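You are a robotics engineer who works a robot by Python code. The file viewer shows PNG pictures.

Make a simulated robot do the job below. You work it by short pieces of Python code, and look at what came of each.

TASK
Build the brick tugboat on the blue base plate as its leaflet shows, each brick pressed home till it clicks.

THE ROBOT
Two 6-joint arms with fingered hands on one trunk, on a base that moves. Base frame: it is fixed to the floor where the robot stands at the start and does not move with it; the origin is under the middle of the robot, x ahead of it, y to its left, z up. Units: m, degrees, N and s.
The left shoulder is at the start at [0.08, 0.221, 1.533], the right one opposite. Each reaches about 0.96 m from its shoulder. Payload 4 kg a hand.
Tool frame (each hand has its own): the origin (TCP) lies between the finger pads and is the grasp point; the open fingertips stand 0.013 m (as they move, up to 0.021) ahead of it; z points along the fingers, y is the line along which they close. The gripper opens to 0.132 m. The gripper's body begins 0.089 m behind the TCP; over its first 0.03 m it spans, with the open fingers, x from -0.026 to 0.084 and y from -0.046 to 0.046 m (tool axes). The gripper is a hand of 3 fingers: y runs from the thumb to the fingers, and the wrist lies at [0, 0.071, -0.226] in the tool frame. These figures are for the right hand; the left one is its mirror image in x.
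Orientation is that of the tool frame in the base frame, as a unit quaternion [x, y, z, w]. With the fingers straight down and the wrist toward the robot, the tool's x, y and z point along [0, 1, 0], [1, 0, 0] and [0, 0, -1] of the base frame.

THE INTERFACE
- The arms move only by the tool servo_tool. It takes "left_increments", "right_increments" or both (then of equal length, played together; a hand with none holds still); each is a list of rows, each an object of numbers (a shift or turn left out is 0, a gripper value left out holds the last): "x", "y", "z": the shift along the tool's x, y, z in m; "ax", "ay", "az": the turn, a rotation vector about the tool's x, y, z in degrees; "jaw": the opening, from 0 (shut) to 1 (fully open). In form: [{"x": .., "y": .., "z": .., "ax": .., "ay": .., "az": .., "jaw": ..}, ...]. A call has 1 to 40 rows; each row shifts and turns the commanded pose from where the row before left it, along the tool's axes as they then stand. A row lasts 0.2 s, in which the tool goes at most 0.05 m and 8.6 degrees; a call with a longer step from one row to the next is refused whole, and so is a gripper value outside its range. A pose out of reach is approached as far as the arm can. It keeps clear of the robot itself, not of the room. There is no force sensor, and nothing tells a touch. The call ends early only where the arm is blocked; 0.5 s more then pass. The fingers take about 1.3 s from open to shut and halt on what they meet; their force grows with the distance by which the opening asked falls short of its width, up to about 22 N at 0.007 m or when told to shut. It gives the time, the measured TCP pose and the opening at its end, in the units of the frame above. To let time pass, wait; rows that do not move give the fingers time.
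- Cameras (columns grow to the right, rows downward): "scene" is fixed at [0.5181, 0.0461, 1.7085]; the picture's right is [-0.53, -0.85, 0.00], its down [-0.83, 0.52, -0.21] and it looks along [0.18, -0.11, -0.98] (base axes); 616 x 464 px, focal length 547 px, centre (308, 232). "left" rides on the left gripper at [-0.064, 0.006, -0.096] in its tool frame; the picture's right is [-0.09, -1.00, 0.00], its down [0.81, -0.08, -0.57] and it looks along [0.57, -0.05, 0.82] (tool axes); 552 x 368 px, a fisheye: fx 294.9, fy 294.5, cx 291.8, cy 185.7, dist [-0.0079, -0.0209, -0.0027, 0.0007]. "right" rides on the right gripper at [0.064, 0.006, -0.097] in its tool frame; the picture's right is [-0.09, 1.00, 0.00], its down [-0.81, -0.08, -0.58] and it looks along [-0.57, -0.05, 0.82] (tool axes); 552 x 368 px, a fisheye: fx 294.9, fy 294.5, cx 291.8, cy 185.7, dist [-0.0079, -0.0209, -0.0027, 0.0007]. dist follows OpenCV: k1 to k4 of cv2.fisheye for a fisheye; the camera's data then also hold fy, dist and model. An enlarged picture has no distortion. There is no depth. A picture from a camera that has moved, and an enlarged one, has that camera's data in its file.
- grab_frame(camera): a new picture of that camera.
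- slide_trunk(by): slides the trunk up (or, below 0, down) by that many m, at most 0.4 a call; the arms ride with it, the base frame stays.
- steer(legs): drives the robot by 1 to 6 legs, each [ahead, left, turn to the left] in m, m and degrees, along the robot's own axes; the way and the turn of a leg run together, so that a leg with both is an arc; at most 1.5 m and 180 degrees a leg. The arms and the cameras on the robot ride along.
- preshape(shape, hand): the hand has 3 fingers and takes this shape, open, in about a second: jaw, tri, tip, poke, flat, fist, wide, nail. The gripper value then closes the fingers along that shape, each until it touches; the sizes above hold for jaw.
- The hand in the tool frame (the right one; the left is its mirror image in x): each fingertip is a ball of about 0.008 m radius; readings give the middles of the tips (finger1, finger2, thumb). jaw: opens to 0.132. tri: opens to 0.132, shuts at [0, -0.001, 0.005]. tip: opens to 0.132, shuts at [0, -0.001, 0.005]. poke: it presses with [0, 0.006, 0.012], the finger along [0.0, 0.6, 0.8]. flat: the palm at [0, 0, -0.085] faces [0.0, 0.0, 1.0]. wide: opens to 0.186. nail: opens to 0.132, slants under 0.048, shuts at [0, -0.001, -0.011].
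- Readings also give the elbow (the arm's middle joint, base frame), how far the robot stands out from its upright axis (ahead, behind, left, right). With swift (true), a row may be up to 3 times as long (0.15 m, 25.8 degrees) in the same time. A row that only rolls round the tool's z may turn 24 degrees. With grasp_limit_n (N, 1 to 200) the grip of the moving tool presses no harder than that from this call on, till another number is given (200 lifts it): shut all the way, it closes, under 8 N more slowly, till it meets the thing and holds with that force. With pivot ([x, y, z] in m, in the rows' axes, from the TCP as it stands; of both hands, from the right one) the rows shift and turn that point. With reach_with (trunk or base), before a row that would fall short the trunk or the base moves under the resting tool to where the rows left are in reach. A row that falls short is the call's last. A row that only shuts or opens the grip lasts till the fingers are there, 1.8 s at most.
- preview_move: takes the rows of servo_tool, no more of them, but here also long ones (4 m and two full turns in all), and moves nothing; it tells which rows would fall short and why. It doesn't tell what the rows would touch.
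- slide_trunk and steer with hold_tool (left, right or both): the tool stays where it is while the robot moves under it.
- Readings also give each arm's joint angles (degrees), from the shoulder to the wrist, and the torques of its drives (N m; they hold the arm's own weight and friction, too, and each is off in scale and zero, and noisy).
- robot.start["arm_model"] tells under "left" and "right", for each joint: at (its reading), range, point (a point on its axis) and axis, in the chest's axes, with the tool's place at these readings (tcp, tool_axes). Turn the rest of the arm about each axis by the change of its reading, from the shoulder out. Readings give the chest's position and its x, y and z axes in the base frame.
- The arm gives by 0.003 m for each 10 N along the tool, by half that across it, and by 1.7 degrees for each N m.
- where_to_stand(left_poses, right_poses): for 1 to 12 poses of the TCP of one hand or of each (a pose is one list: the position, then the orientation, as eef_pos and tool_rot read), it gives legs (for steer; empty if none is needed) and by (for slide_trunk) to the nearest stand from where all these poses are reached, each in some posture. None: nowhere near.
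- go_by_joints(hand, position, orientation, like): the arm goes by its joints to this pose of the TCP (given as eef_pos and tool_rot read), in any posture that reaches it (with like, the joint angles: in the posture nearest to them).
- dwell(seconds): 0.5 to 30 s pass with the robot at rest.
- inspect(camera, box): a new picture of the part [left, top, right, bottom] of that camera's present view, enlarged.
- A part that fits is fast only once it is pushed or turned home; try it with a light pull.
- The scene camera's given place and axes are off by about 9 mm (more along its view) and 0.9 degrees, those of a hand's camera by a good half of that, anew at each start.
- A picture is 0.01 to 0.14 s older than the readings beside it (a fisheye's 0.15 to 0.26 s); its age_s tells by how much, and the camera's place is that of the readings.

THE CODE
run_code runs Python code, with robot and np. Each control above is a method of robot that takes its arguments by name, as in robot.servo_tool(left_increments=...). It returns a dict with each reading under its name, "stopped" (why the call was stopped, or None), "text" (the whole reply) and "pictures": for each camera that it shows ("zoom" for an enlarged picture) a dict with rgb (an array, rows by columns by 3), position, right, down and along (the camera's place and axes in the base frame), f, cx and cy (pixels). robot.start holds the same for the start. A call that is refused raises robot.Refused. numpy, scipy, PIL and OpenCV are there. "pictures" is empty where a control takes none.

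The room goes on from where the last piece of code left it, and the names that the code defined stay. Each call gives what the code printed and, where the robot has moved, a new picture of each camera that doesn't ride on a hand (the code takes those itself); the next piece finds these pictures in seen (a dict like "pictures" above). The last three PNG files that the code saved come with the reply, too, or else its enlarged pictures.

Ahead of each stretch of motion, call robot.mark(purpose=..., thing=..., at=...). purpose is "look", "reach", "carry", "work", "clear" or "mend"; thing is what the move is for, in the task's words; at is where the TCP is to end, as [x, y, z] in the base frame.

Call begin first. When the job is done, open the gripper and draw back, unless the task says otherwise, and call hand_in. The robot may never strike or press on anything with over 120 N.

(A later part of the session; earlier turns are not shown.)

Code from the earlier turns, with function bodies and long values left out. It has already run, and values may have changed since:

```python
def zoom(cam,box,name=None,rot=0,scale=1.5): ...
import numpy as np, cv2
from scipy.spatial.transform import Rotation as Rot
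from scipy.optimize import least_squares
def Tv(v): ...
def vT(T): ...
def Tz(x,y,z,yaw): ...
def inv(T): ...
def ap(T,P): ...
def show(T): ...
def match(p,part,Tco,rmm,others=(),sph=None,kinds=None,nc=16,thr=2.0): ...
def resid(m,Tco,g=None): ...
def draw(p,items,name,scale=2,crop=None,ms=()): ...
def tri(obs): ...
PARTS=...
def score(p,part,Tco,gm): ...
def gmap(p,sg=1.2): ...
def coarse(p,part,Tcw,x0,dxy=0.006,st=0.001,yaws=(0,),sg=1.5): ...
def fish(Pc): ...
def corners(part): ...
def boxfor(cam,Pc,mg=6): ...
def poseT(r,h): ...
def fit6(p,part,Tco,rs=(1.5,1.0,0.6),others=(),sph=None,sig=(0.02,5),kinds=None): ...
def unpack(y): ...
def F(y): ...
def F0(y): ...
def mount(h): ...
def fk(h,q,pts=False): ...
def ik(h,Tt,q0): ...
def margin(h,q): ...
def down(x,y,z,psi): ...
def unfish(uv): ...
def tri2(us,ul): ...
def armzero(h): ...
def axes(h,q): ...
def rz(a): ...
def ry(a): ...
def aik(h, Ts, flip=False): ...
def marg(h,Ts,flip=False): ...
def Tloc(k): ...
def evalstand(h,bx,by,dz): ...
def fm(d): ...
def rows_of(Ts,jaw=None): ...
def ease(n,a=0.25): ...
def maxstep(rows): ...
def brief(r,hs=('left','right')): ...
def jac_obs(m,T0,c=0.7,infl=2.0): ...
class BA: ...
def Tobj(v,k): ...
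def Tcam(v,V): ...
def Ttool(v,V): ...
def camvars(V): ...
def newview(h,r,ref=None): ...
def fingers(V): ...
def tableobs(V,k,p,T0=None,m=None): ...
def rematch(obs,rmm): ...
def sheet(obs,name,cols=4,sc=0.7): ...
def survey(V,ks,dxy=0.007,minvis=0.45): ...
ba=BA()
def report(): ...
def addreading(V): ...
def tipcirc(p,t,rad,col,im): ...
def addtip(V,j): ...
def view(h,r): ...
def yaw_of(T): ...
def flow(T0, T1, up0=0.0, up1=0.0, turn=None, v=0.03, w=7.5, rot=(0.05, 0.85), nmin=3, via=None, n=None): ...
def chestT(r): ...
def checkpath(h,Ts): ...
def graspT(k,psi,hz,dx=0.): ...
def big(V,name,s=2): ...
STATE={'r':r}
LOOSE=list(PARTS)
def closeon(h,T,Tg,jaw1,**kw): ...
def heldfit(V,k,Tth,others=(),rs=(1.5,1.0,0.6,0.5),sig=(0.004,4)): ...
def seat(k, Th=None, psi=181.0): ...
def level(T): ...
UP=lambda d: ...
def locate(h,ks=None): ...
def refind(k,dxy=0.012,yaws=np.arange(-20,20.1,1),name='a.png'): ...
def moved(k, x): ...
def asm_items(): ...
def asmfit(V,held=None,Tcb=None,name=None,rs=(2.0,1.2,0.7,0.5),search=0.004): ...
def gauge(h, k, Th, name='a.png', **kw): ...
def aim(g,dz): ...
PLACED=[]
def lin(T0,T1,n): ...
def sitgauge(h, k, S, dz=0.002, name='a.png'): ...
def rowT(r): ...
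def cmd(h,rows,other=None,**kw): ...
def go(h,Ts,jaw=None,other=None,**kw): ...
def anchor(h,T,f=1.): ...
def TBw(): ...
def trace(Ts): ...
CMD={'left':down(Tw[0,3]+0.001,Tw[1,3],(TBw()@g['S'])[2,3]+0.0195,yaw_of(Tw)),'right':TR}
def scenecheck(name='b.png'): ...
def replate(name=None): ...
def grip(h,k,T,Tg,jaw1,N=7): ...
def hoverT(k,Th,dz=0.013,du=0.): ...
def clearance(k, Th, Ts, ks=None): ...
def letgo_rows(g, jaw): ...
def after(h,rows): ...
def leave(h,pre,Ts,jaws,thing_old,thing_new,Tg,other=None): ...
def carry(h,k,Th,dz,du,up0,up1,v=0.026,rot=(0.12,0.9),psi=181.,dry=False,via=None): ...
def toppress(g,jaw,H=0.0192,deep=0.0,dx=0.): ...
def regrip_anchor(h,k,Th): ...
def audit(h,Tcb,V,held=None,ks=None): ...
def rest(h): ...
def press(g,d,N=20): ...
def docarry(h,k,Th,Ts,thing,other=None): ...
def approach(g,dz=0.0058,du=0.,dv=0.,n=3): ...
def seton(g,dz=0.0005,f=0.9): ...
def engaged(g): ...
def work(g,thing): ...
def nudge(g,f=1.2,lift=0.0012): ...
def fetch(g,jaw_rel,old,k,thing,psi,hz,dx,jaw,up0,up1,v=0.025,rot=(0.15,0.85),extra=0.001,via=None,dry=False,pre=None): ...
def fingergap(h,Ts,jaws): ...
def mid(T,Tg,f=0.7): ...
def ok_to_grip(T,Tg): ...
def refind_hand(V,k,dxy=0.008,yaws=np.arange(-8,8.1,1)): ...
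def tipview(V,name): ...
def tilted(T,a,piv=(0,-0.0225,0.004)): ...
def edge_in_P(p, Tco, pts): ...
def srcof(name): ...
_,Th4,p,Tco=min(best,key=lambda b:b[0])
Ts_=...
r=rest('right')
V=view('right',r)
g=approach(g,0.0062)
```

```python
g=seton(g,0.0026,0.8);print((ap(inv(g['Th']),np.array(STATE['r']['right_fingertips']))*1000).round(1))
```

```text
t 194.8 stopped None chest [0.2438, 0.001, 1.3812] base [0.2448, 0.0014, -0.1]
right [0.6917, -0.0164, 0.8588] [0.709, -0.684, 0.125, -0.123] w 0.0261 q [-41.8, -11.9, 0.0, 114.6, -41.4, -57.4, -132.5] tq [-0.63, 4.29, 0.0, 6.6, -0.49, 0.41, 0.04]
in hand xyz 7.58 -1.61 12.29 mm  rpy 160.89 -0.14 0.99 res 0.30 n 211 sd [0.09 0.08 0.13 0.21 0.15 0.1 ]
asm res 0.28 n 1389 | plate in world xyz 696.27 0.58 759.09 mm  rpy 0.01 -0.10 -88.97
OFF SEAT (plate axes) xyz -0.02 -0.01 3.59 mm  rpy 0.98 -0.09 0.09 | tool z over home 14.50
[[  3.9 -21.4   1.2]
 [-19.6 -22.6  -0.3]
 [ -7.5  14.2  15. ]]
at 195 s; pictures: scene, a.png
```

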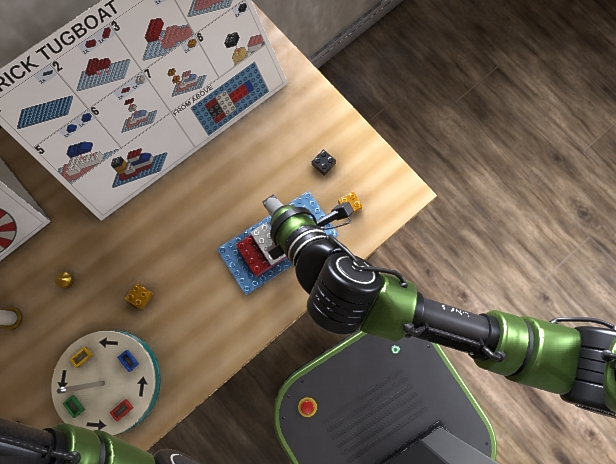

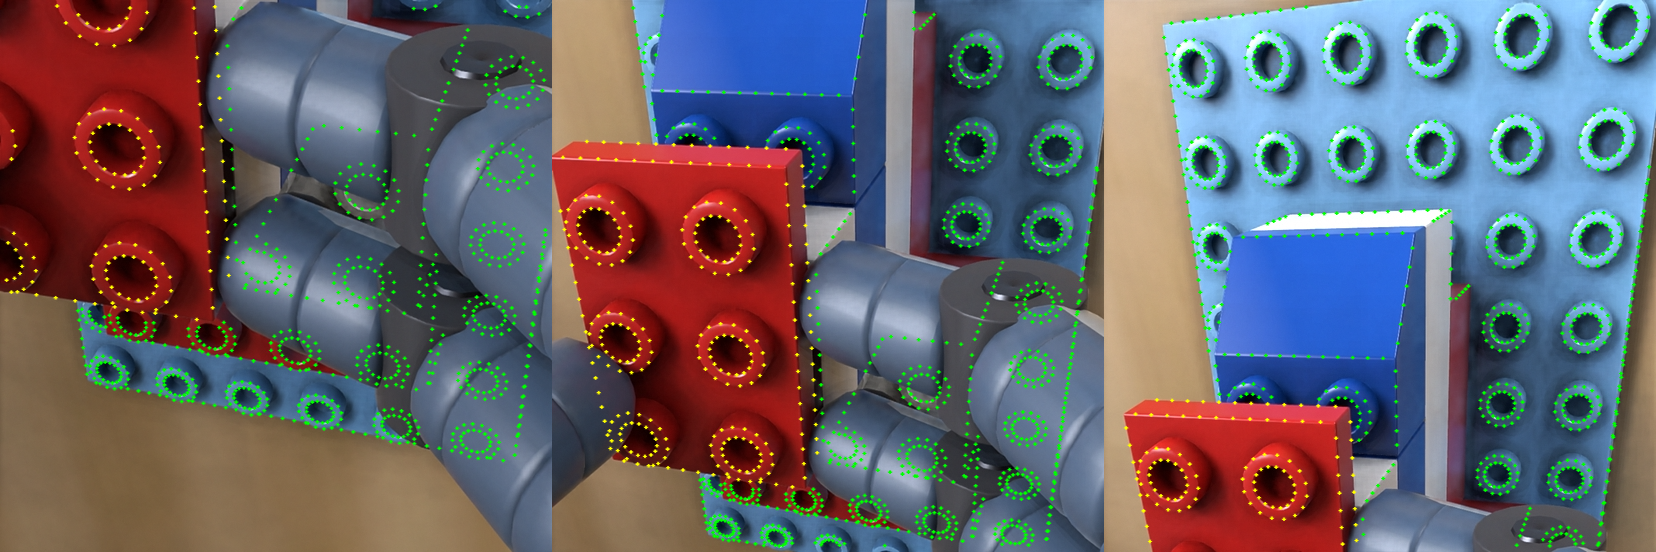

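```python
Tc_=inv(TBw())@CMD['right'];print(show(Tc_),'|',show(g['Tt']))
SP=g['S'].copy()
T0=Tc_.copy();T1=UP(-0.0012)@T0;T2=UP(0.0012)@T1
Tend=inv(TBw())@down(0,0,0,yaw_of(TBw()@Tz(0,0,0,0)@np.diag([1,-1,-1,1.])));Tend[:3,3]=[0.016,0.0008,SP[2,3]+0.0063+0.0235]
print(show(Tend),yaw_of(TBw()@Tend))
Ts=[T2]
v6=Rot.from_matrix(T2[:3,:3].T@Tend[:3,:3]).as_rotvec()
for fz,fr,fl in((0.35,0.2,0.1),(0.7,0.52,0.45),(0.92,0.82,0.8),(1,1,1)):
    X=np.eye(4);X[:3,:3]=T2[:3,:3]@Rot.from_rotvec(v6*fr).as_matrix();X[:2,3]=T2[:2,3]+fl*(Tend[:2,3]-T2[:2,3]);X[2,3]=T2[2,3]+fz*(Tend[2,3]-T2[2,3]);Ts.append(X)
op=np.array([[.012,.028,.0048],[-.012,.028,.0048],[0,-.029,.0042]])
for X in Ts: print((ap(inv(UP(0.0032)@SP)@X,op)*1000).round(1).tolist())
rowsA=rows_of([T0,T1])+[{'jaw':0.30}];rowsB=rows_of([T1]+Ts[1:])+[{'jaw':0.0}];print(maxstep(rowsB[:-1]))
```

```text
xyz 16.54 -5.78 96.59 mm  rpy -159.99 -0.52 0.89 | xyz 16.39 -5.87 97.70 mm  rpy -159.91 -0.57 0.97
xyz 16.00 0.80 113.00 mm  rpy 180.00 0.00 0.00 -178.98550944536925
[[5.0, -30.3, -3.8], [-19.0, -30.6, -4.0], [-8.0, 22.9, 16.2]]
[[4.9, -30.6, 3.7], [-19.1, -30.9, 3.5], [-7.9, 23.9, 19.9]]
[[4.5, -29.5, 12.3], [-19.5, -29.7, 12.2], [-7.9, 26.5, 22.4]]
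[[4.2, -28.1, 18.8], [-19.8, -28.2, 18.7], [-8.0, 28.7, 22.9]]
[[4.0, -27.2, 21.8], [-20.0, -27.2, 21.8], [-8.0, 29.8, 22.4]]
(np.float64(0.007), np.float64(6.41))
at 195 s; pictures: none, as the robot has not moved
```

```python
robot.mark(purpose='work',thing='thin red plate',at=(TBw()@Tend)[:3,3].tolist())
r=cmd('right',rowsA);r=cmd('right',rowsB,grasp_limit_n=200);r=rest('right');print(r['right_fingertips'])
gs=sitgauge('right','P',SP,0.003);print(show(gs['Tt']))
```

```text
t 196.5 stopped None chest [0.2437, 0.001, 1.3812] base [0.2448, 0.0014, -0.1]
right [0.6936, -0.0164, 0.8556] [0.709, -0.684, 0.124, -0.122] w 0.0409 q [-41.7, -11.8, 0.0, 114.3, -41.4, -57.2, -132.4] tq [-0.05, 5.19, -0.15, 6.79, -0.47, 0.32, 0.06]
t 199.9 stopped None chest [0.2451, 0.0001, 1.382] base [0.2448, 0.0014, -0.1]
right [0.7009, -0.0156, 0.8752] [0.713, -0.701, 0.002, -0.004] w 0.0001 q [-33.8, -0.6, 0.0, 112.7, -21.1, -77.1, -148.9] tq [0.42, 8.59, -0.6, 6.57, -0.26, 0.29, 0.0]
[[0.0116, 0.0005, 0.0036], [-0.0125, 0.0006, 0.0033], [0.0002, -0.0018, 0.0013]]
asm res 0.19 n 1596 | plate in world xyz 696.90 1.74 759.77 mm  rpy 0.08 0.09 -89.00
P SITS xyz 0.03 -0.23 3.94 mm  rpy -0.72 0.34 0.08 res 0.35 n 130 | tool over seat (mm) [-7.92  1.64 31.06]
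xyz 16.08 1.64 114.26 mm  rpy -179.47 0.04 -0.16
at 201 s; pictures: scene, a.png
```

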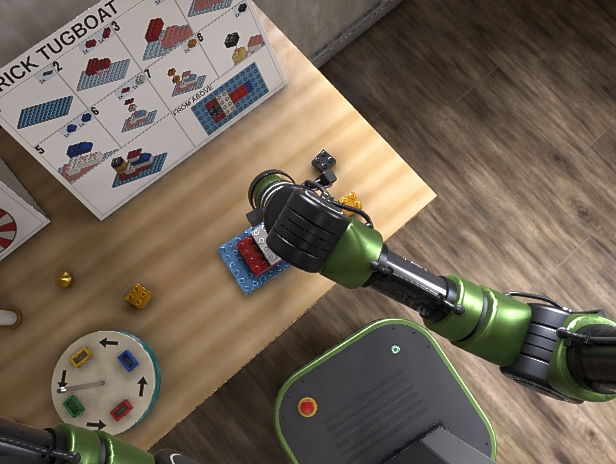

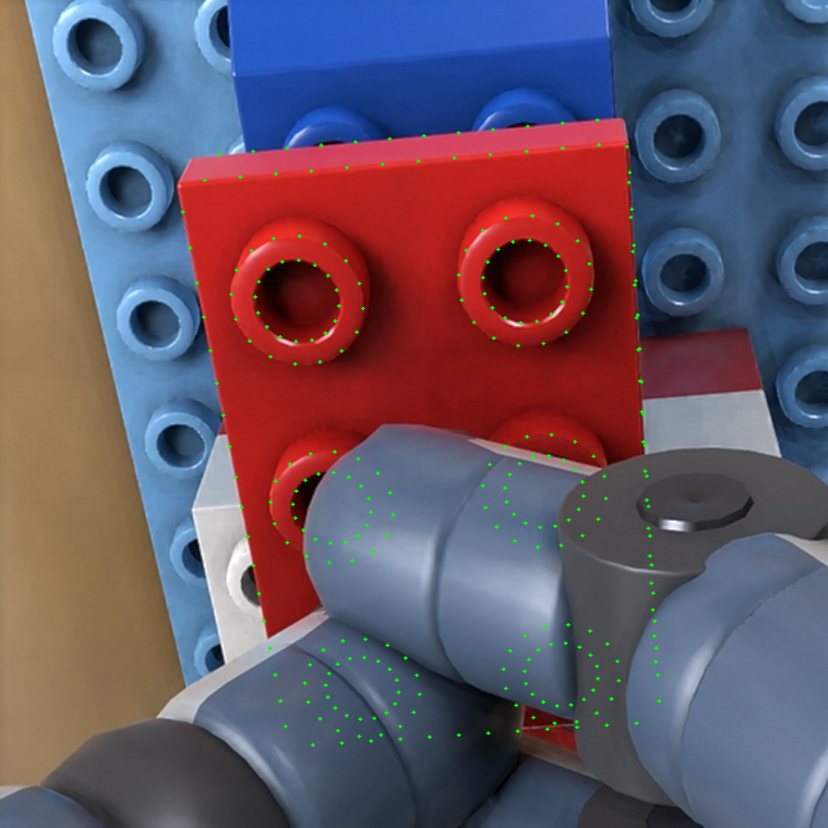

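```python
Tq,p,Tco,m=heldfit(gs['V'],'P',gs['Th'],[(PARTS[q],gs['Tcb']@Tloc(q)) for q in PLACED],rs=(1.0,0.6,0.5))
Eq=inv(SP)@gs['Tt']@Tq;print(show(Eq))
if np.linalg.norm(Eq[:2,3])<0.0008:
    d=0.024;rows=[{'z':d*f_} for f_ in(.22,.22,.2,.2,.16)];rows[0]['y']=0.0008
    r=cmd('right',rows);r=rest('right');print(r['right_fingertips'])
    gs=sitgauge('right','P',SP,0.0005)
```

```text
in hand xyz 8.03 2.13 26.93 mm  rpy 178.73 -0.34 -0.32 res 0.39 n 128 sd [0.07 0.05 0.21 0.24 0.33 0.11]
xyz 0.09 -0.26 4.11 mm  rpy -0.74 0.38 0.17
t 202.0 stopped None chest [0.2413, 0.0011, 1.3821] base [0.2447, 0.0014, -0.1]
right [0.7001, -0.0163, 0.8629] [0.712, -0.702, 0.003, -0.008] w 0.0001 q [-33.7, -0.9, 0.0, 110.7, -21.2, -74.6, -148.1] tq [-0.05, -0.76, -0.46, -3.27, 0.96, -0.26, 0.31]
[[0.0121, 0.0011, 0.0032], [-0.0125, 0.0006, 0.0033], [-0.0004, -0.0012, 0.0013]]
asm res 0.21 n 1535 | plate in world xyz 697.69 1.61 759.24 mm  rpy 0.10 0.07 -89.00
P SITS xyz -0.05 -0.14 0.46 mm  rpy -0.75 -0.08 0.00 res 0.40 n 121 | tool over seat (mm) [-8.09  1.67 19.35]
at 202 s; pictures: scene, a.png
```

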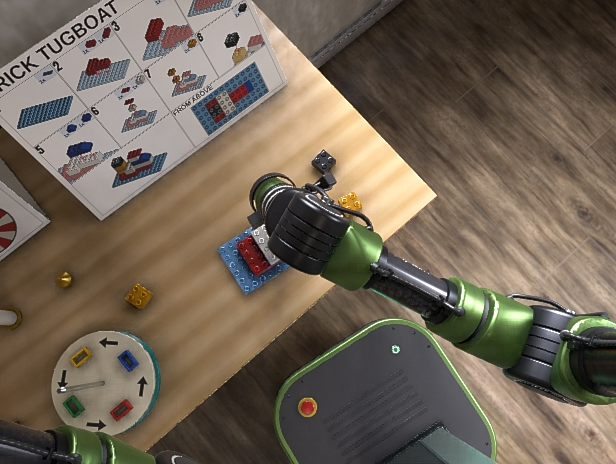

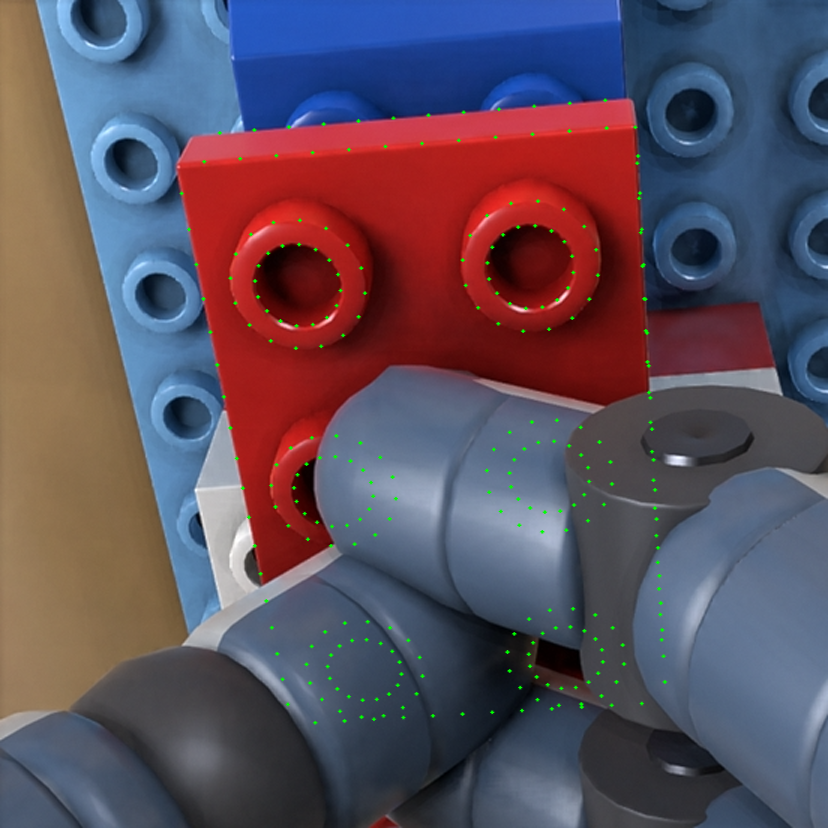

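```python
VL_=view('left',STATE['r']);Tcl=Tcam(ba.v,VL_);Wp=TBw()@SP;uv=fish(ap(inv(Tcl),Wp[:3,3][None]));print(uv,np.linalg.norm(Tcl[:3,3]-Wp[:3,3]))
u0,v0=uv[0]
if 0<u0<552 and 0<v0<368: pl=zoom('left',[int(u0-40),int(v0-40),int(u0+40),int(v0+40)],'a.png',0,1.8)
# cleaner fit: only features ahead of the fingers
def cleanfit(gs,k,keep):
    V=gs['V'];Tcb=gs['Tcb'];S=gs['S'];p=zoom(gs['h'],boxfor(gs['h'],ap(Tcb@S,corners(PARTS[k])),6));T0=Tcb@S;T=T0
    for rmm in(1.0,0.6,0.4):
        m=match(p,PARTS[k],T,rmm,[],fingers(V));w=m['w']*keep(m['P'])
        s=least_squares(lambda y:np.r_[resid(m,T0@Tv(y))*w,y/[3e-5,3e-5,.003,.02,.02,.001]],vT(inv(T0)@T),loss='cauchy',f_scale=0.6,x_scale=[.001]*3+[.02]*3);T=T0@Tv(s.x)
    print(show(inv(T0)@T),np.median(abs(resid(m,T))[w>0]).round(2),(w>0).sum())
cleanfit(gs,'P',lambda P_:(P_[:,0]*np.sign(SP[0,0])>0.008)|((P_[:,1]*np.sign(SP[0,0])>0.014)&(P_[:,0]*np.sign(SP[0,0])>-0.012)))
audit('right',gs['Tcb'],gs['V'],None,['S','Wb'])
```

```text
[[ 33.42436365 192.27456412]] 0.5742432321173634
Traceback (most recent call last):
  File "code129", line 3, in <module>
    if 0<u0<552 and 0<v0<368: pl=zoom('left',[int(u0-40),int(v0-40),int(u0+40),int(v0+40)],'a.png',0,1.8)
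                                 ~~~~^^^^^^^^^^^^^^^^^^^^^^^^^^^^^^^^^^^^^^^^^^^^^^^^^^^^^^^^^^^^^^^^^^^^
  File "code2", line 3, in zoom
    r=robot.inspect(camera=cam,box=box); z=r['pictures']['zoom']
Refused: -6 is not a number from 0 to 552
at 202 s; pictures: none, as the robot has not moved
```

```python
pl=zoom('left',[0,int(v0-35),70,int(v0+35)],'a.png',0,1.8)
def cleanfit(gs,k,keep):
    V=gs['V'];Tcb=gs['Tcb'];S=gs['S'];p=zoom(gs['h'],boxfor(gs['h'],ap(Tcb@S,corners(PARTS[k])),6));T0=Tcb@S;T=T0
    for rmm in(1.0,0.6,0.4):
        m=match(p,PARTS[k],T,rmm,[],fingers(V));w=m['w']*keep(m['P'])
        s=least_squares(lambda y:np.r_[resid(m,T0@Tv(y))*w,y/[3e-5,3e-5,.003,.02,.02,.001]],vT(inv(T0)@T),loss='cauchy',f_scale=0.6,x_scale=[.001]*3+[.02]*3);T=T0@Tv(s.x)
    print(show(inv(T0)@T),np.median(abs(resid(m,T))[w>0]).round(2),(w>0).sum())
cleanfit(gs,'P',lambda P_:(P_[:,0]*np.sign(SP[0,0])>0.008)|((P_[:,1]*np.sign(SP[0,0])>0.014)&(P_[:,0]*np.sign(SP[0,0])>-0.012)))
audit('right',gs['Tcb'],gs['V'],None,['S','Wb'])
```

```text
xyz -0.06 -0.13 0.45 mm  rpy -0.75 -0.01 0.01 0.39 111
S corner studs over home (mm) [-0.83 -0.79 -0.66 -0.62] n 62 res 0.62
Wb hidden
at 202 s; pictures: a.png
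```

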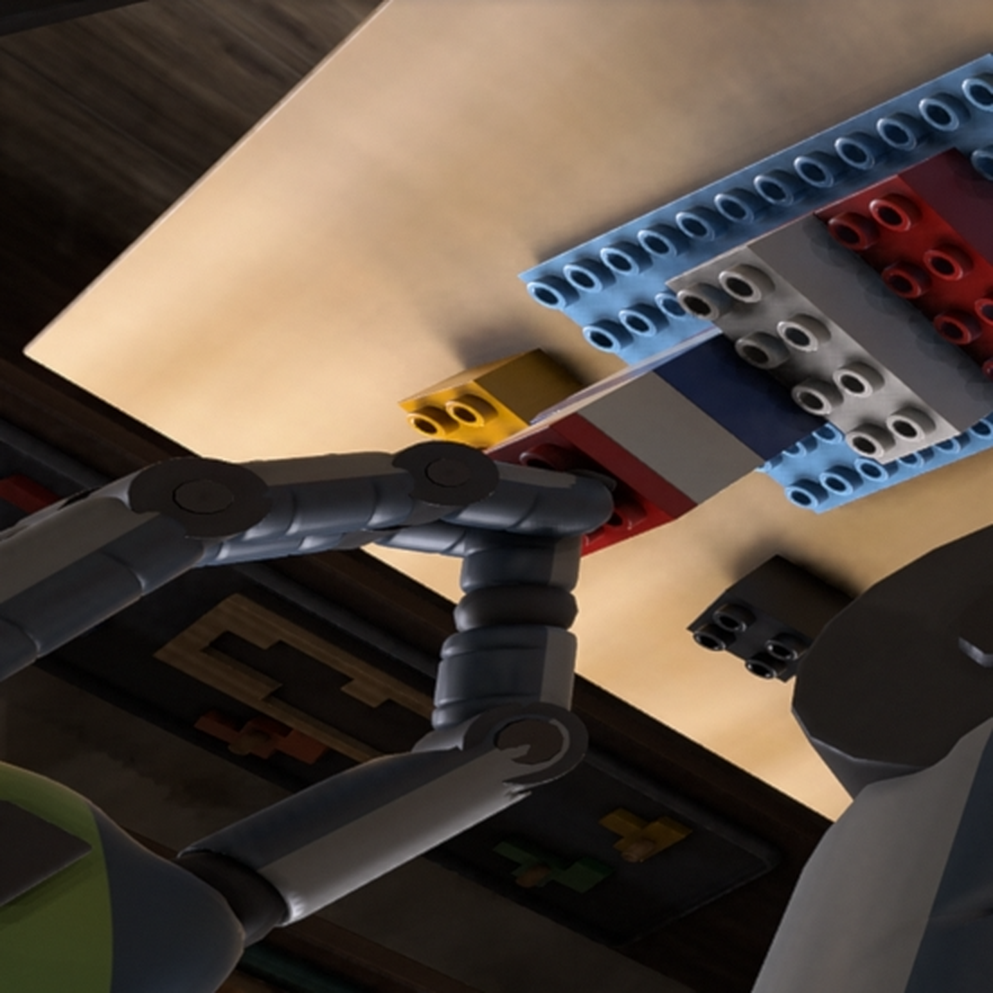

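```python
PLACED.append('P');print(LOOSE,PLACED)
pre=[{'z':-0.009},{'z':-0.011}]
ps1=(ba.v['Y1'][2]-90)%90+90;print(ps1)
_,Tg=fetch(gs,0.0,'thin red plate','Y1','yellow brick',ps1,0.0192,-0.0034,0.38,0.008,0.035,v=0.025,rot=(0.15,0.85),dry=True,pre=pre,via=[(0.695,-0.085,0.885)])
print(show(Tg));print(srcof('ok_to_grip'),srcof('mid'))
```

```text
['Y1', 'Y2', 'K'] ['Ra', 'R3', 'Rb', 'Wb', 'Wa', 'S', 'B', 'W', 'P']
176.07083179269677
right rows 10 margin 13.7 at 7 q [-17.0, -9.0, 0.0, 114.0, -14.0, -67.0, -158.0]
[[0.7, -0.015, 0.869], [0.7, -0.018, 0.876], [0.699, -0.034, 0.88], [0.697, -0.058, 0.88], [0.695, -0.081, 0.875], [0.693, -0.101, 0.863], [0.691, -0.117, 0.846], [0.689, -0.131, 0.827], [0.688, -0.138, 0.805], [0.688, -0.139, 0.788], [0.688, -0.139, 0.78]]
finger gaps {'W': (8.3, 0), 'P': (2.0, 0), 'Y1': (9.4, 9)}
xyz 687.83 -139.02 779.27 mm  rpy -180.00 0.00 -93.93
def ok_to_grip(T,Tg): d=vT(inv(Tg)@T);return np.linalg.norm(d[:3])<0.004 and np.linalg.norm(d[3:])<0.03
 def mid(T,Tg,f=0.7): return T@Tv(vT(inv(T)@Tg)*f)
at 202 s; pictures: none, as the robot has not moved
```

```python
TR,Tg=fetch(gs,0.0,'thin red plate','Y1','yellow brick',ps1,0.0192,-0.0034,0.38,0.008,0.035,v=0.025,rot=(0.15,0.85),pre=pre,via=[(0.695,-0.085,0.885)])
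print(ok_to_grip(TR,Tg),show(inv(TR)@Tobj(ba.v,'Y1')))
```

```text
right rows 10 margin 13.7 at 7 q [-17.0, -9.0, 0.0, 114.0, -14.0, -67.0, -158.0]
[[0.7, -0.015, 0.869], [0.7, -0.018, 0.876], [0.699, -0.034, 0.88], [0.697, -0.058, 0.88], [0.695, -0.081, 0.875], [0.693, -0.101, 0.863], [0.691, -0.117, 0.846], [0.689, -0.131, 0.827], [0.688, -0.138, 0.805], [0.688, -0.139, 0.788], [0.688, -0.139, 0.78]]
finger gaps {'W': (8.3, 0), 'P': (2.0, 0), 'Y1': (9.4, 9)}
t 203.3 stopped None chest [0.2448, 0.0011, 1.3827] base [0.2449, 0.0015, -0.1]
right [0.699, -0.0164, 0.8703] [0.713, -0.701, 0.002, -0.004] w 0.0001 q [-34.0, -0.8, 0.0, 112.2, -21.2, -76.6, -148.6] tq [-0.37, 7.31, 0.16, 7.0, -0.27, 0.23, 0.11]
t 206.0 stopped None chest [0.2446, 0.0007, 1.3828] base [0.2448, 0.0015, -0.1]
right [0.6863, -0.1383, 0.7813] [-0.682, 0.732, -0.001, 0.002] w 0.0505 q [-16.6, -12.0, 0.0, 108.0, -15.3, -58.4, -155.7] tq [0.46, 4.81, -0.15, 6.89, -0.13, 0.42, -0.01]
tool xyz 686.60 -139.05 779.30 mm  rpy -179.57 0.21 -94.24 psi 175.75 sd [0.05 0.02 0.08 0.05 0.06 0.03] ['Y1', 'K']
   lag (tool axes, mm/deg) [ 0.11  1.22  0.97  0.43 -0.21  0.32]
off goal xyz 0.11 1.22 -0.03 mm  rpy 0.43 -0.21 0.32
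[[0.0115, 0.0328, 0.0053], [-0.0119, 0.0327, 0.0056], [0.0004, -0.0347, 0.0034]]
True xyz 3.35 -1.09 19.23 mm  rpy 179.56 0.21 -0.32
at 206 s; pictures: scene, a.png
```

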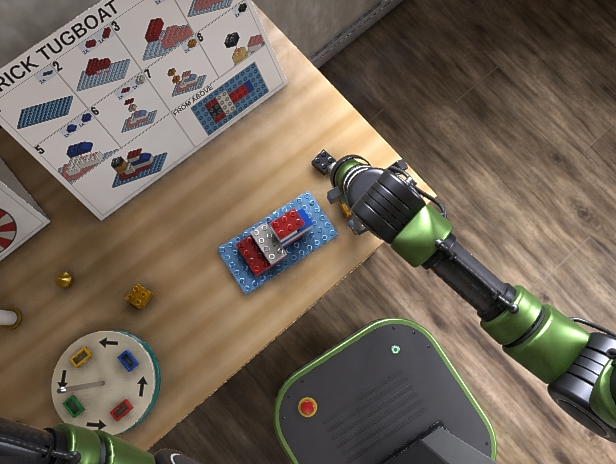

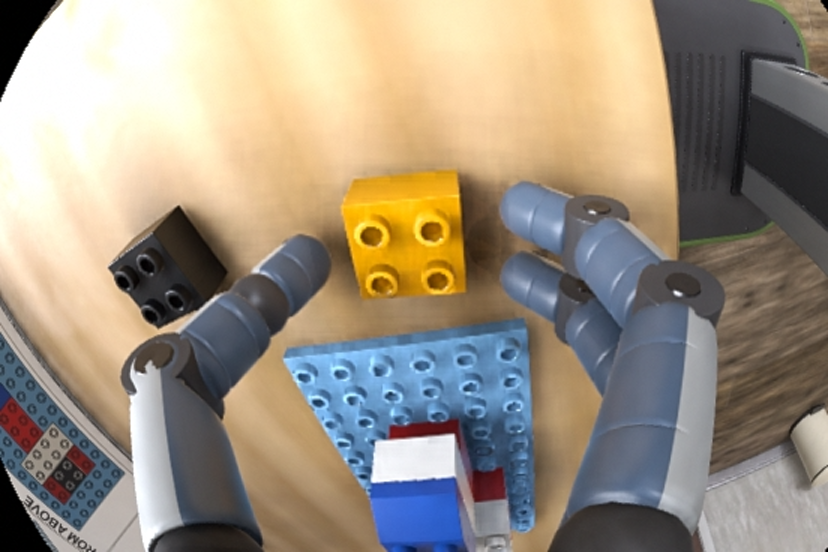

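```python
r=cmd('right',[{'jaw':0.31},{'jaw':0.0}],grasp_limit_n=6);r=rest('right');print(r['right_fingertips'])
T0=Tobj(ba.v,'Y1');LOOSE.remove('Y1');V=view('right',r)
Th,p,Tco,m=heldfit(V,'Y1',inv(TR)@T0,rs=(2.5,1.5,1.0,0.6,0.5));draw(p,[(PARTS['Y1'],Tco)],'a.png',1.5)
print((ap(inv(Th),np.array(r['right_fingertips']))*1000).round(1))
replate()
Ts_=carry('right','Y1',Th,0.013,-0.004,0.05,0.06,v=0.028,rot=(0.12,0.85),via=[(0.695,-0.07,0.905),(0.699,0.01,0.91)]);trace(Ts_)
fingergap('right',Ts_,[0.22]*len(Ts_))
```

```text
t 208.4 stopped None chest [0.2448, 0.0007, 1.3828] base [0.2448, 0.0014, -0.1]
right [0.6878, -0.1406, 0.7797] [-0.681, 0.732, -0.001, 0.002] w 0.0284 q [-16.5, -11.9, 0.0, 107.9, -15.3, -58.3, -155.8] tq [0.06, 4.6, -0.13, 7.12, -0.1, 0.24, 0.07]
[[0.0122, 0.0231, 0.0058], [-0.0116, 0.0216, 0.0048], [-0.0001, -0.0219, 0.0041]]
in hand xyz 3.39 -1.28 19.59 mm  rpy -179.73 0.97 0.29 res 1.10 n 128 sd [0.1  0.18 0.14 0.44 0.14 0.22]
[[  9.2 -24.3  13.7]
 [-14.6 -22.9  15.1]
 [ -3.3  20.7  15.5]]
plate was [ 7.00000e-01  6.00000e-04 -8.89855e+01] now [ 6.99600e-01  6.00000e-04 -8.88101e+01] res 0.21
right rows 15 margin 14.5 at 3 q [-17.0, -11.0, 0.0, 114.0, -15.0, -65.0, -158.0]
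least gap 4.6 mm to Wa at row 12
[[0.687, -0.139, 0.779], [0.687, -0.139, 0.786], [0.687, -0.139, 0.801], [0.687, -0.136, 0.823], [0.688, -0.125, 0.848], [0.69, -0.106, 0.869], [0.693, -0.084, 0.886], [0.695, -0.06, 0.899], [0.697, -0.032, 0.906], [0.698, -0.005, 0.907], [0.698, 0.023, 0.903], [0.698, 0.046, 0.889], [0.697, 0.055, 0.862], [0.697, 0.056, 0.84], [0.697, 0.056, 0.825], [0.697, 0.056, 0.818]]
finger gaps {'Wa': (6.1, 14)}
at 209 s; pictures: scene, a.png
```

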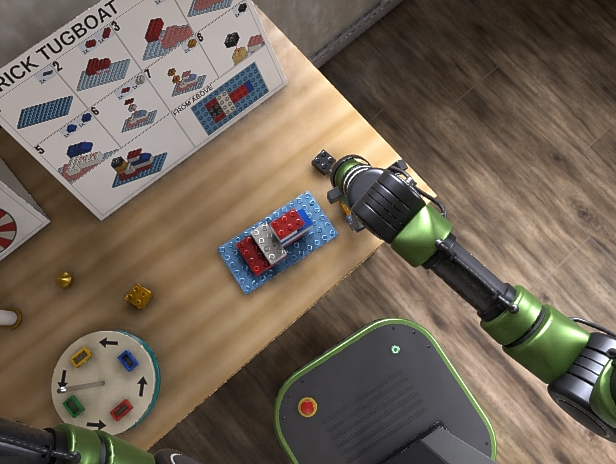

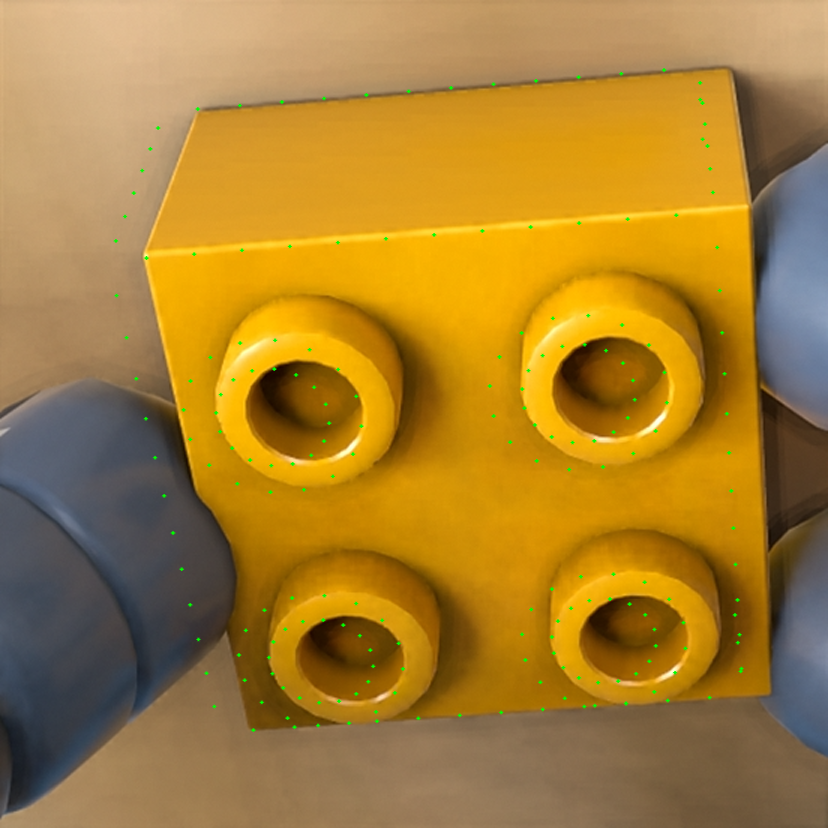

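```python
Tq=Th.copy();Tq[1,3]+=0.0018
Th,p,Tco,m=heldfit(V,'Y1',Tq,rs=(1.5,1.0,0.6,0.5));draw(p,[(PARTS['Y1'],Tco)],'a.png',1.5)
print((ap(inv(Th),np.array(r['right_fingertips']))*1000).round(1))
regrip_anchor('right','Y1',Th)
Ts_=carry('right','Y1',Th,0.013,-0.004,0.045,0.055,v=0.028,rot=(0.12,0.85),via=[(0.695,-0.075,0.895),(0.699,0.015,0.905)]);trace(Ts_)
fingergap('right',Ts_,[0.22]*len(Ts_))
clearance('Y1',Th,Ts_[2:],None)
for X in Ts_[5:13]: print((ap(inv(TBw())@X@Th,np.zeros((1,3)))*1000).round(0).tolist())
```

```text
in hand xyz 3.45 0.76 19.14 mm  rpy 179.78 0.24 0.22 res 0.33 n 178 sd [0.08 0.09 0.12 0.23 0.13 0.14]
[[  8.9 -22.4  13.2]
 [-14.9 -20.9  14.3]
 [ -3.6  22.6  15.1]]
right rows 15 margin 14.3 at 3 q [-17.0, -11.0, 0.0, 114.0, -14.0, -65.0, -158.0]
least gap 4.6 mm to Wa at row 12
[[0.688, -0.139, 0.779], [0.688, -0.139, 0.786], [0.688, -0.139, 0.801], [0.688, -0.136, 0.822], [0.689, -0.123, 0.846], [0.691, -0.105, 0.865], [0.693, -0.083, 0.881], [0.695, -0.058, 0.892], [0.697, -0.032, 0.898], [0.698, -0.005, 0.901], [0.699, 0.022, 0.898], [0.699, 0.046, 0.886], [0.699, 0.055, 0.86], [0.699, 0.056, 0.839], [0.699, 0.056, 0.825], [0.699, 0.056, 0.818]]
finger gaps {'Wa': (6.0, 14)}
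least gap 4.6 mm to Wa at row 12
[[108.0, -11.0, 86.0]]
[[86.0, -9.0, 101.0]]
[[62.0, -6.0, 113.0]]
[[36.0, -4.0, 119.0]]
[[9.0, -3.0, 121.0]]
[[-18.0, -1.0, 119.0]]
[[-42.0, -0.0, 106.0]]
[[-51.0, -0.0, 81.0]]
at 209 s; pictures: a.png
```

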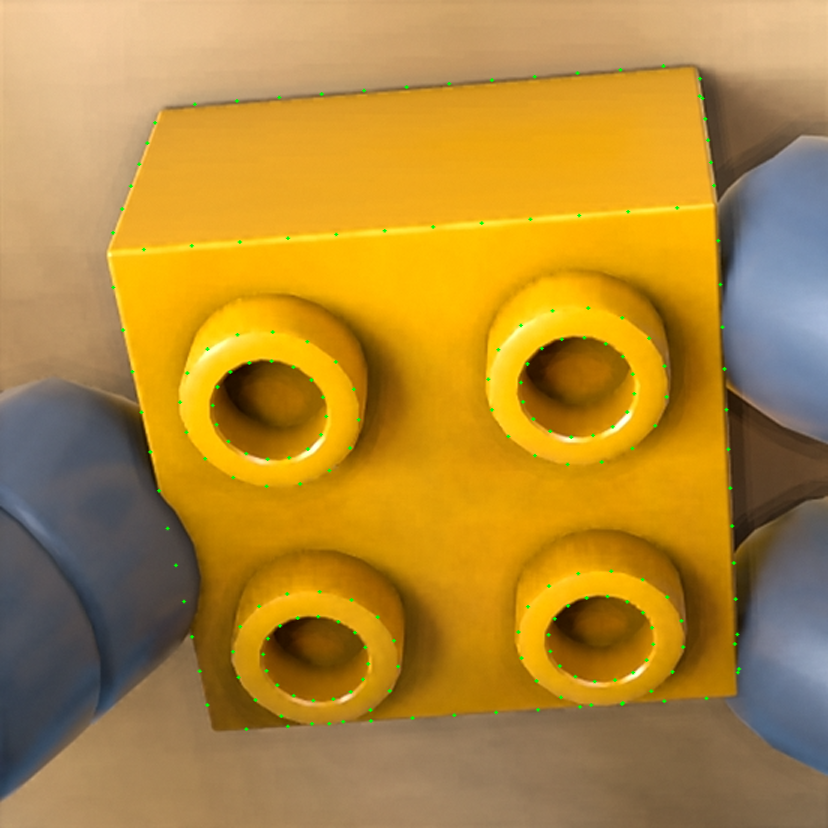

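```python
g=docarry('right','Y1',Th,Ts_,'yellow brick')
if g: print((ap(inv(g['Th']),np.array(STATE['r']['right_fingertips']))*1000).round(1));big(g['V'],'b.png',1.5)
```

```text
t 212.2 stopped None chest [0.2451, 0.0014, 1.3828] base [0.2448, 0.0014, -0.1]
right [0.7007, 0.0563, 0.8191] [0.715, -0.699, 0.001, -0.003] w 0.0284 q [-42.0, 4.5, 0.0, 97.4, -26.3, -71.0, -137.7] tq [0.1, 9.18, -0.31, 6.96, -0.38, 0.34, 0.09]
in hand xyz 3.26 0.33 19.47 mm  rpy -179.52 0.14 0.34 res 0.30 n 172 sd [0.08 0.09 0.12 0.23 0.12 0.14]
asm res 0.32 n 1260 | plate in world xyz 698.01 0.07 760.03 mm  rpy 0.00 -0.12 -88.80
OFF SEAT (plate axes) xyz -4.46 2.49 13.69 mm  rpy 0.80 0.03 -0.10 | tool z over home 33.17
   lag (tool axes, mm/deg) [-0.28 -2.02 -1.01  0.11  0.07 -0.01]
[[  9.1 -21.4  14.2]
 [-14.7 -21.2  14.9]
 [ -3.4  22.3  15.2]]
at 213 s; pictures: scene, a.png, b.png
```

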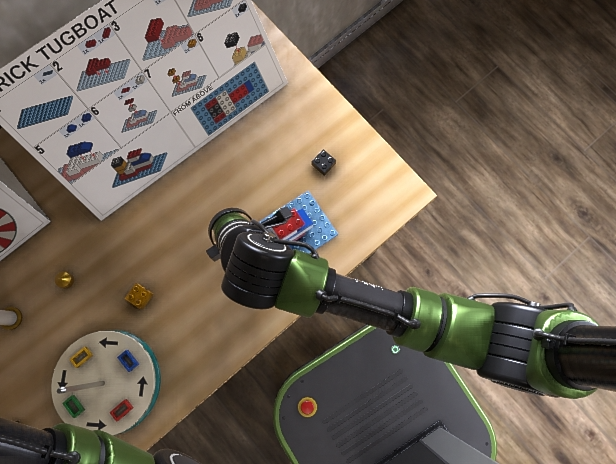

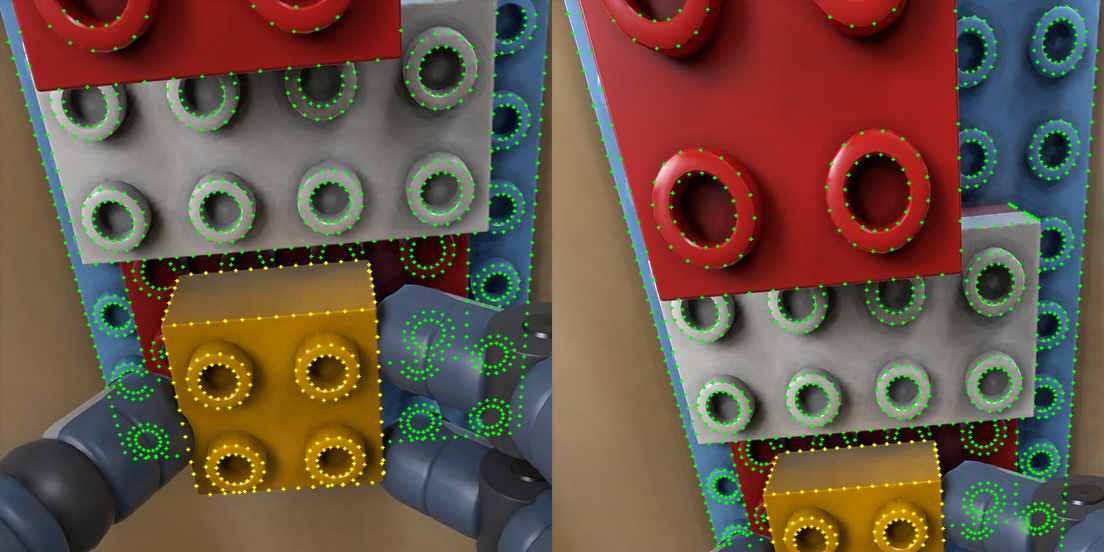

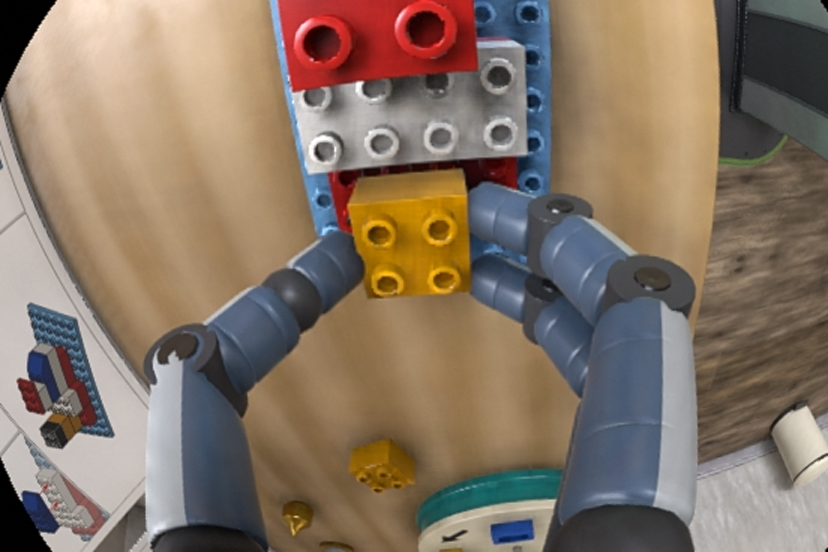

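```python
audit('right',g['Tcb'],g['V'],('Y1',g['Tco']),['P','Wa'])
g=approach(g,0.0060,-0.0010,0.0004)
```

```text
P corner studs over home (mm) [-0.01 -0.03  0.   -0.02] n 117 res 0.26
Wa corner studs over home (mm) [ 0.04  0.04 -0.03 -0.03] n 273 res 0.27
t 213.6 stopped None chest [0.2451, 0.0014, 1.3828] base [0.2448, 0.0014, -0.1]
right [0.6991, 0.0525, 0.8119] [0.715, -0.7, -0.007, 0.004] w 0.0284 q [-41.5, 4.3, 0.0, 96.7, -25.4, -70.7, -138.0] tq [0.05, 10.53, -0.23, 7.17, -0.18, 0.19, 0.04]
in hand xyz 3.40 0.36 19.37 mm  rpy -179.57 0.35 0.33 res 0.29 n 153 sd [0.17 0.12 0.19 0.28 0.19 0.15]
asm res 0.28 n 1079 | plate in world xyz 698.09 1.84 760.43 mm  rpy 0.01 -0.04 -88.86
OFF SEAT (plate axes) xyz -0.62 -0.68 6.63 mm  rpy -0.45 -0.16 -0.12 | tool z over home 26.00
   lag (tool axes, mm/deg) [ 0.24  0.9  -0.52 -0.4  -0.05  0.14]
at 214 s; pictures: scene, a.png
```

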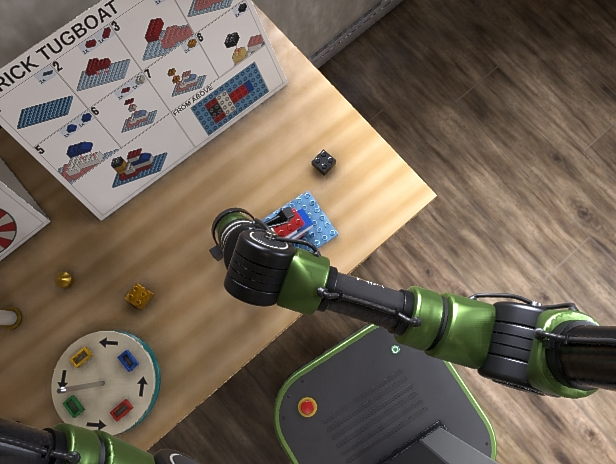

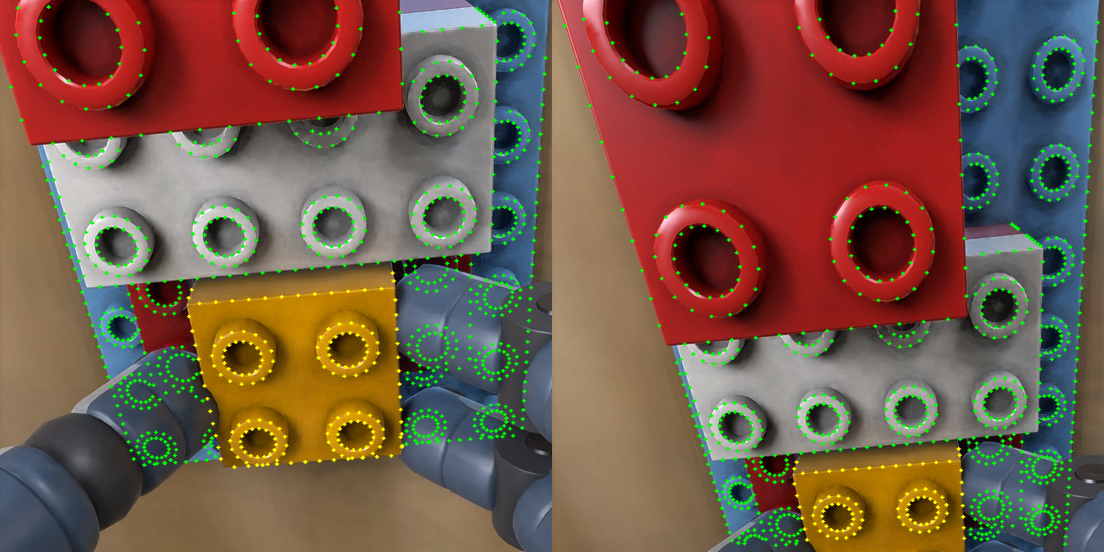

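```python
work(g,'yellow brick');g=seton(g,0.0012,0.8);print(engaged(g));print((ap(inv(g['Th']),np.array(STATE['r']['right_fingertips']))*1000).round(1))
```

```text
t 214.7 stopped None chest [0.2448, 0.0012, 1.3829] base [0.2448, 0.0014, -0.1]
right [0.6981, 0.0511, 0.809] [0.719, -0.695, -0.003, -0.001] w 0.0284 q [-41.6, 3.9, 0.0, 96.4, -25.7, -69.4, -137.9] tq [-0.61, 8.8, -0.72, 5.68, 0.07, 0.22, 0.24]
in hand xyz 3.88 0.30 18.73 mm  rpy -179.55 1.52 0.51 res 0.30 n 150 sd [0.18 0.12 0.19 0.28 0.2  0.15]
asm res 0.30 n 989 | plate in world xyz 698.02 1.99 759.78 mm  rpy 0.08 -0.03 -88.80
OFF SEAT (plate axes) xyz 0.12 -0.05 3.37 mm  rpy 0.28 -1.24 0.18 | tool z over home 22.12
True
[[  8.9 -21.4  13.3]
 [-14.9 -21.3  14.5]
 [ -3.8  22.3  14.6]]
at 215 s; pictures: scene, a.png
```

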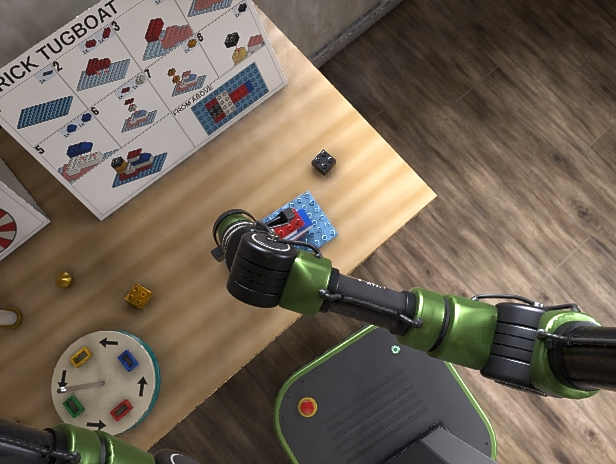

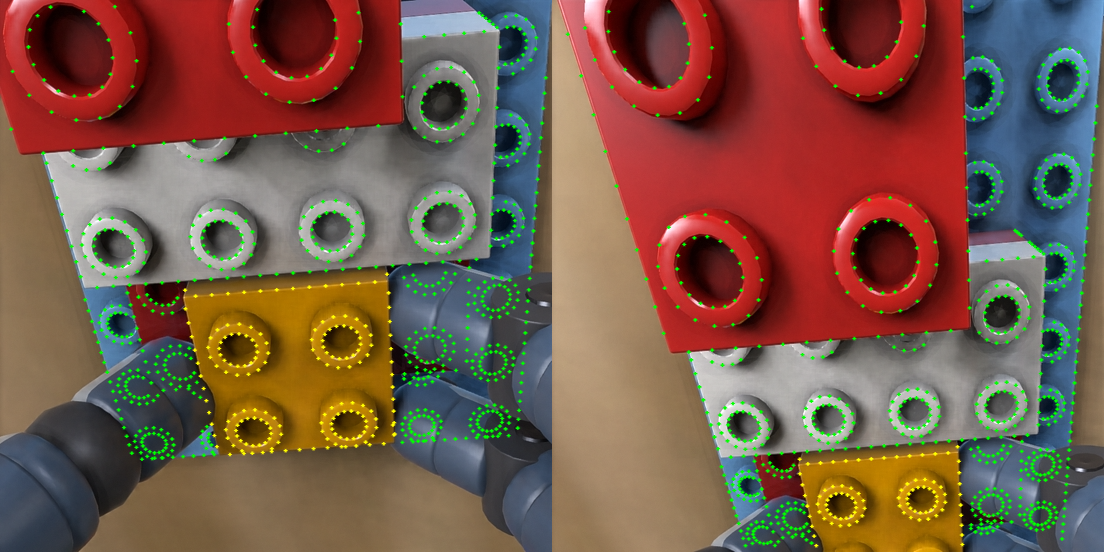

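```python
gs=toppress(g,0.31)
cleanfit(gs,'Y1',lambda P_:np.ones(len(P_),bool))
```

```text
t 220.4 stopped None chest [0.241, 0.0004, 1.3828] base [0.2447, 0.0014, -0.1]
right [0.6985, 0.0491, 0.8179] [0.719, -0.695, -0.001, -0.005] w 0.0002 q [-41.1, 3.7, 0.0, 97.9, -25.3, -69.9, -138.8] tq [1.0, -0.84, -0.03, -4.71, 1.08, 0.09, 0.37]
[[0.0122, 0.0006, 0.003], [-0.0121, 0.0011, 0.0032], [-0.0003, -0.0018, 0.001]]
asm res 0.31 n 1242 | plate in world xyz 696.59 0.65 760.20 mm  rpy 0.10 -0.02 -88.51
Y1 SITS xyz 0.00 0.00 0.73 mm  rpy -0.03 1.99 0.01 res 0.37 n 14 | tool over seat (mm) [-0.31  0.9  32.  ]
xyz 0.00 0.00 0.72 mm  rpy 0.02 2.22 0.01 0.28 25
at 220 s; pictures: scene, a.png
```

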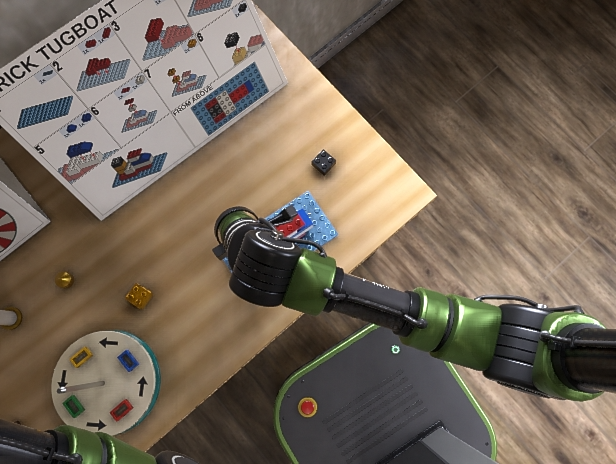

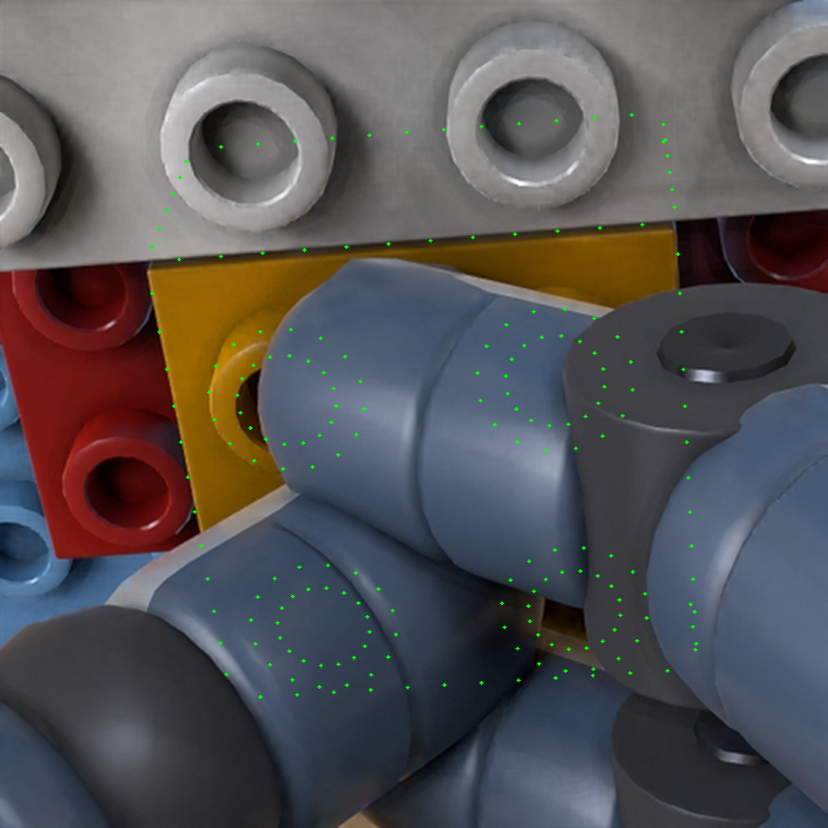

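```python
def leftlook(k,name='a.png',w=30):
    VL_=view('left',STATE['r']);Tcl=Tcam(ba.v,VL_);Wp=TBw()@Tloc(k);u0,v0=fish(ap(inv(Tcl),Wp[:3,3][None]))[0];u0=np.clip(u0,w,552-w)
    return zoom('left',[int(u0-w),int(v0-w),int(u0+w),int(v0+w)],name,0,1.8)
pl=leftlook('Y1')
PLACED.append('Y1')
print(ba.v['Y2']);ps2=(ba.v['Y2'][2])%90+180;print(ps2)
_,Tg=fetch(gs,0.0,'yellow brick','Y2','second yellow brick',ps2,0.0185,0.,0.38,0.012,0.035,v=0.028,rot=(0.15,0.85),dry=True,pre=pre)
```

```text
[  0.74392741   0.25010386 -64.78656463]
205.21343536818677
right rows 11 margin 23.0 at 8 q [-49.0, 27.0, 0.0, 66.0, -19.0, -57.0, -149.0]
[[0.7, 0.048, 0.824], [0.7, 0.051, 0.832], [0.704, 0.07, 0.835], [0.71, 0.097, 0.834], [0.716, 0.123, 0.833], [0.721, 0.147, 0.831], [0.727, 0.171, 0.828], [0.732, 0.196, 0.824], [0.738, 0.221, 0.819], [0.743, 0.245, 0.806], [0.744, 0.25, 0.788], [0.744, 0.25, 0.78]]
finger gaps {'Wa': (4.0, 0), 'Y1': (1.9, 0), 'Y2': (9.4, 10)}
at 220 s; pictures: a.png
```

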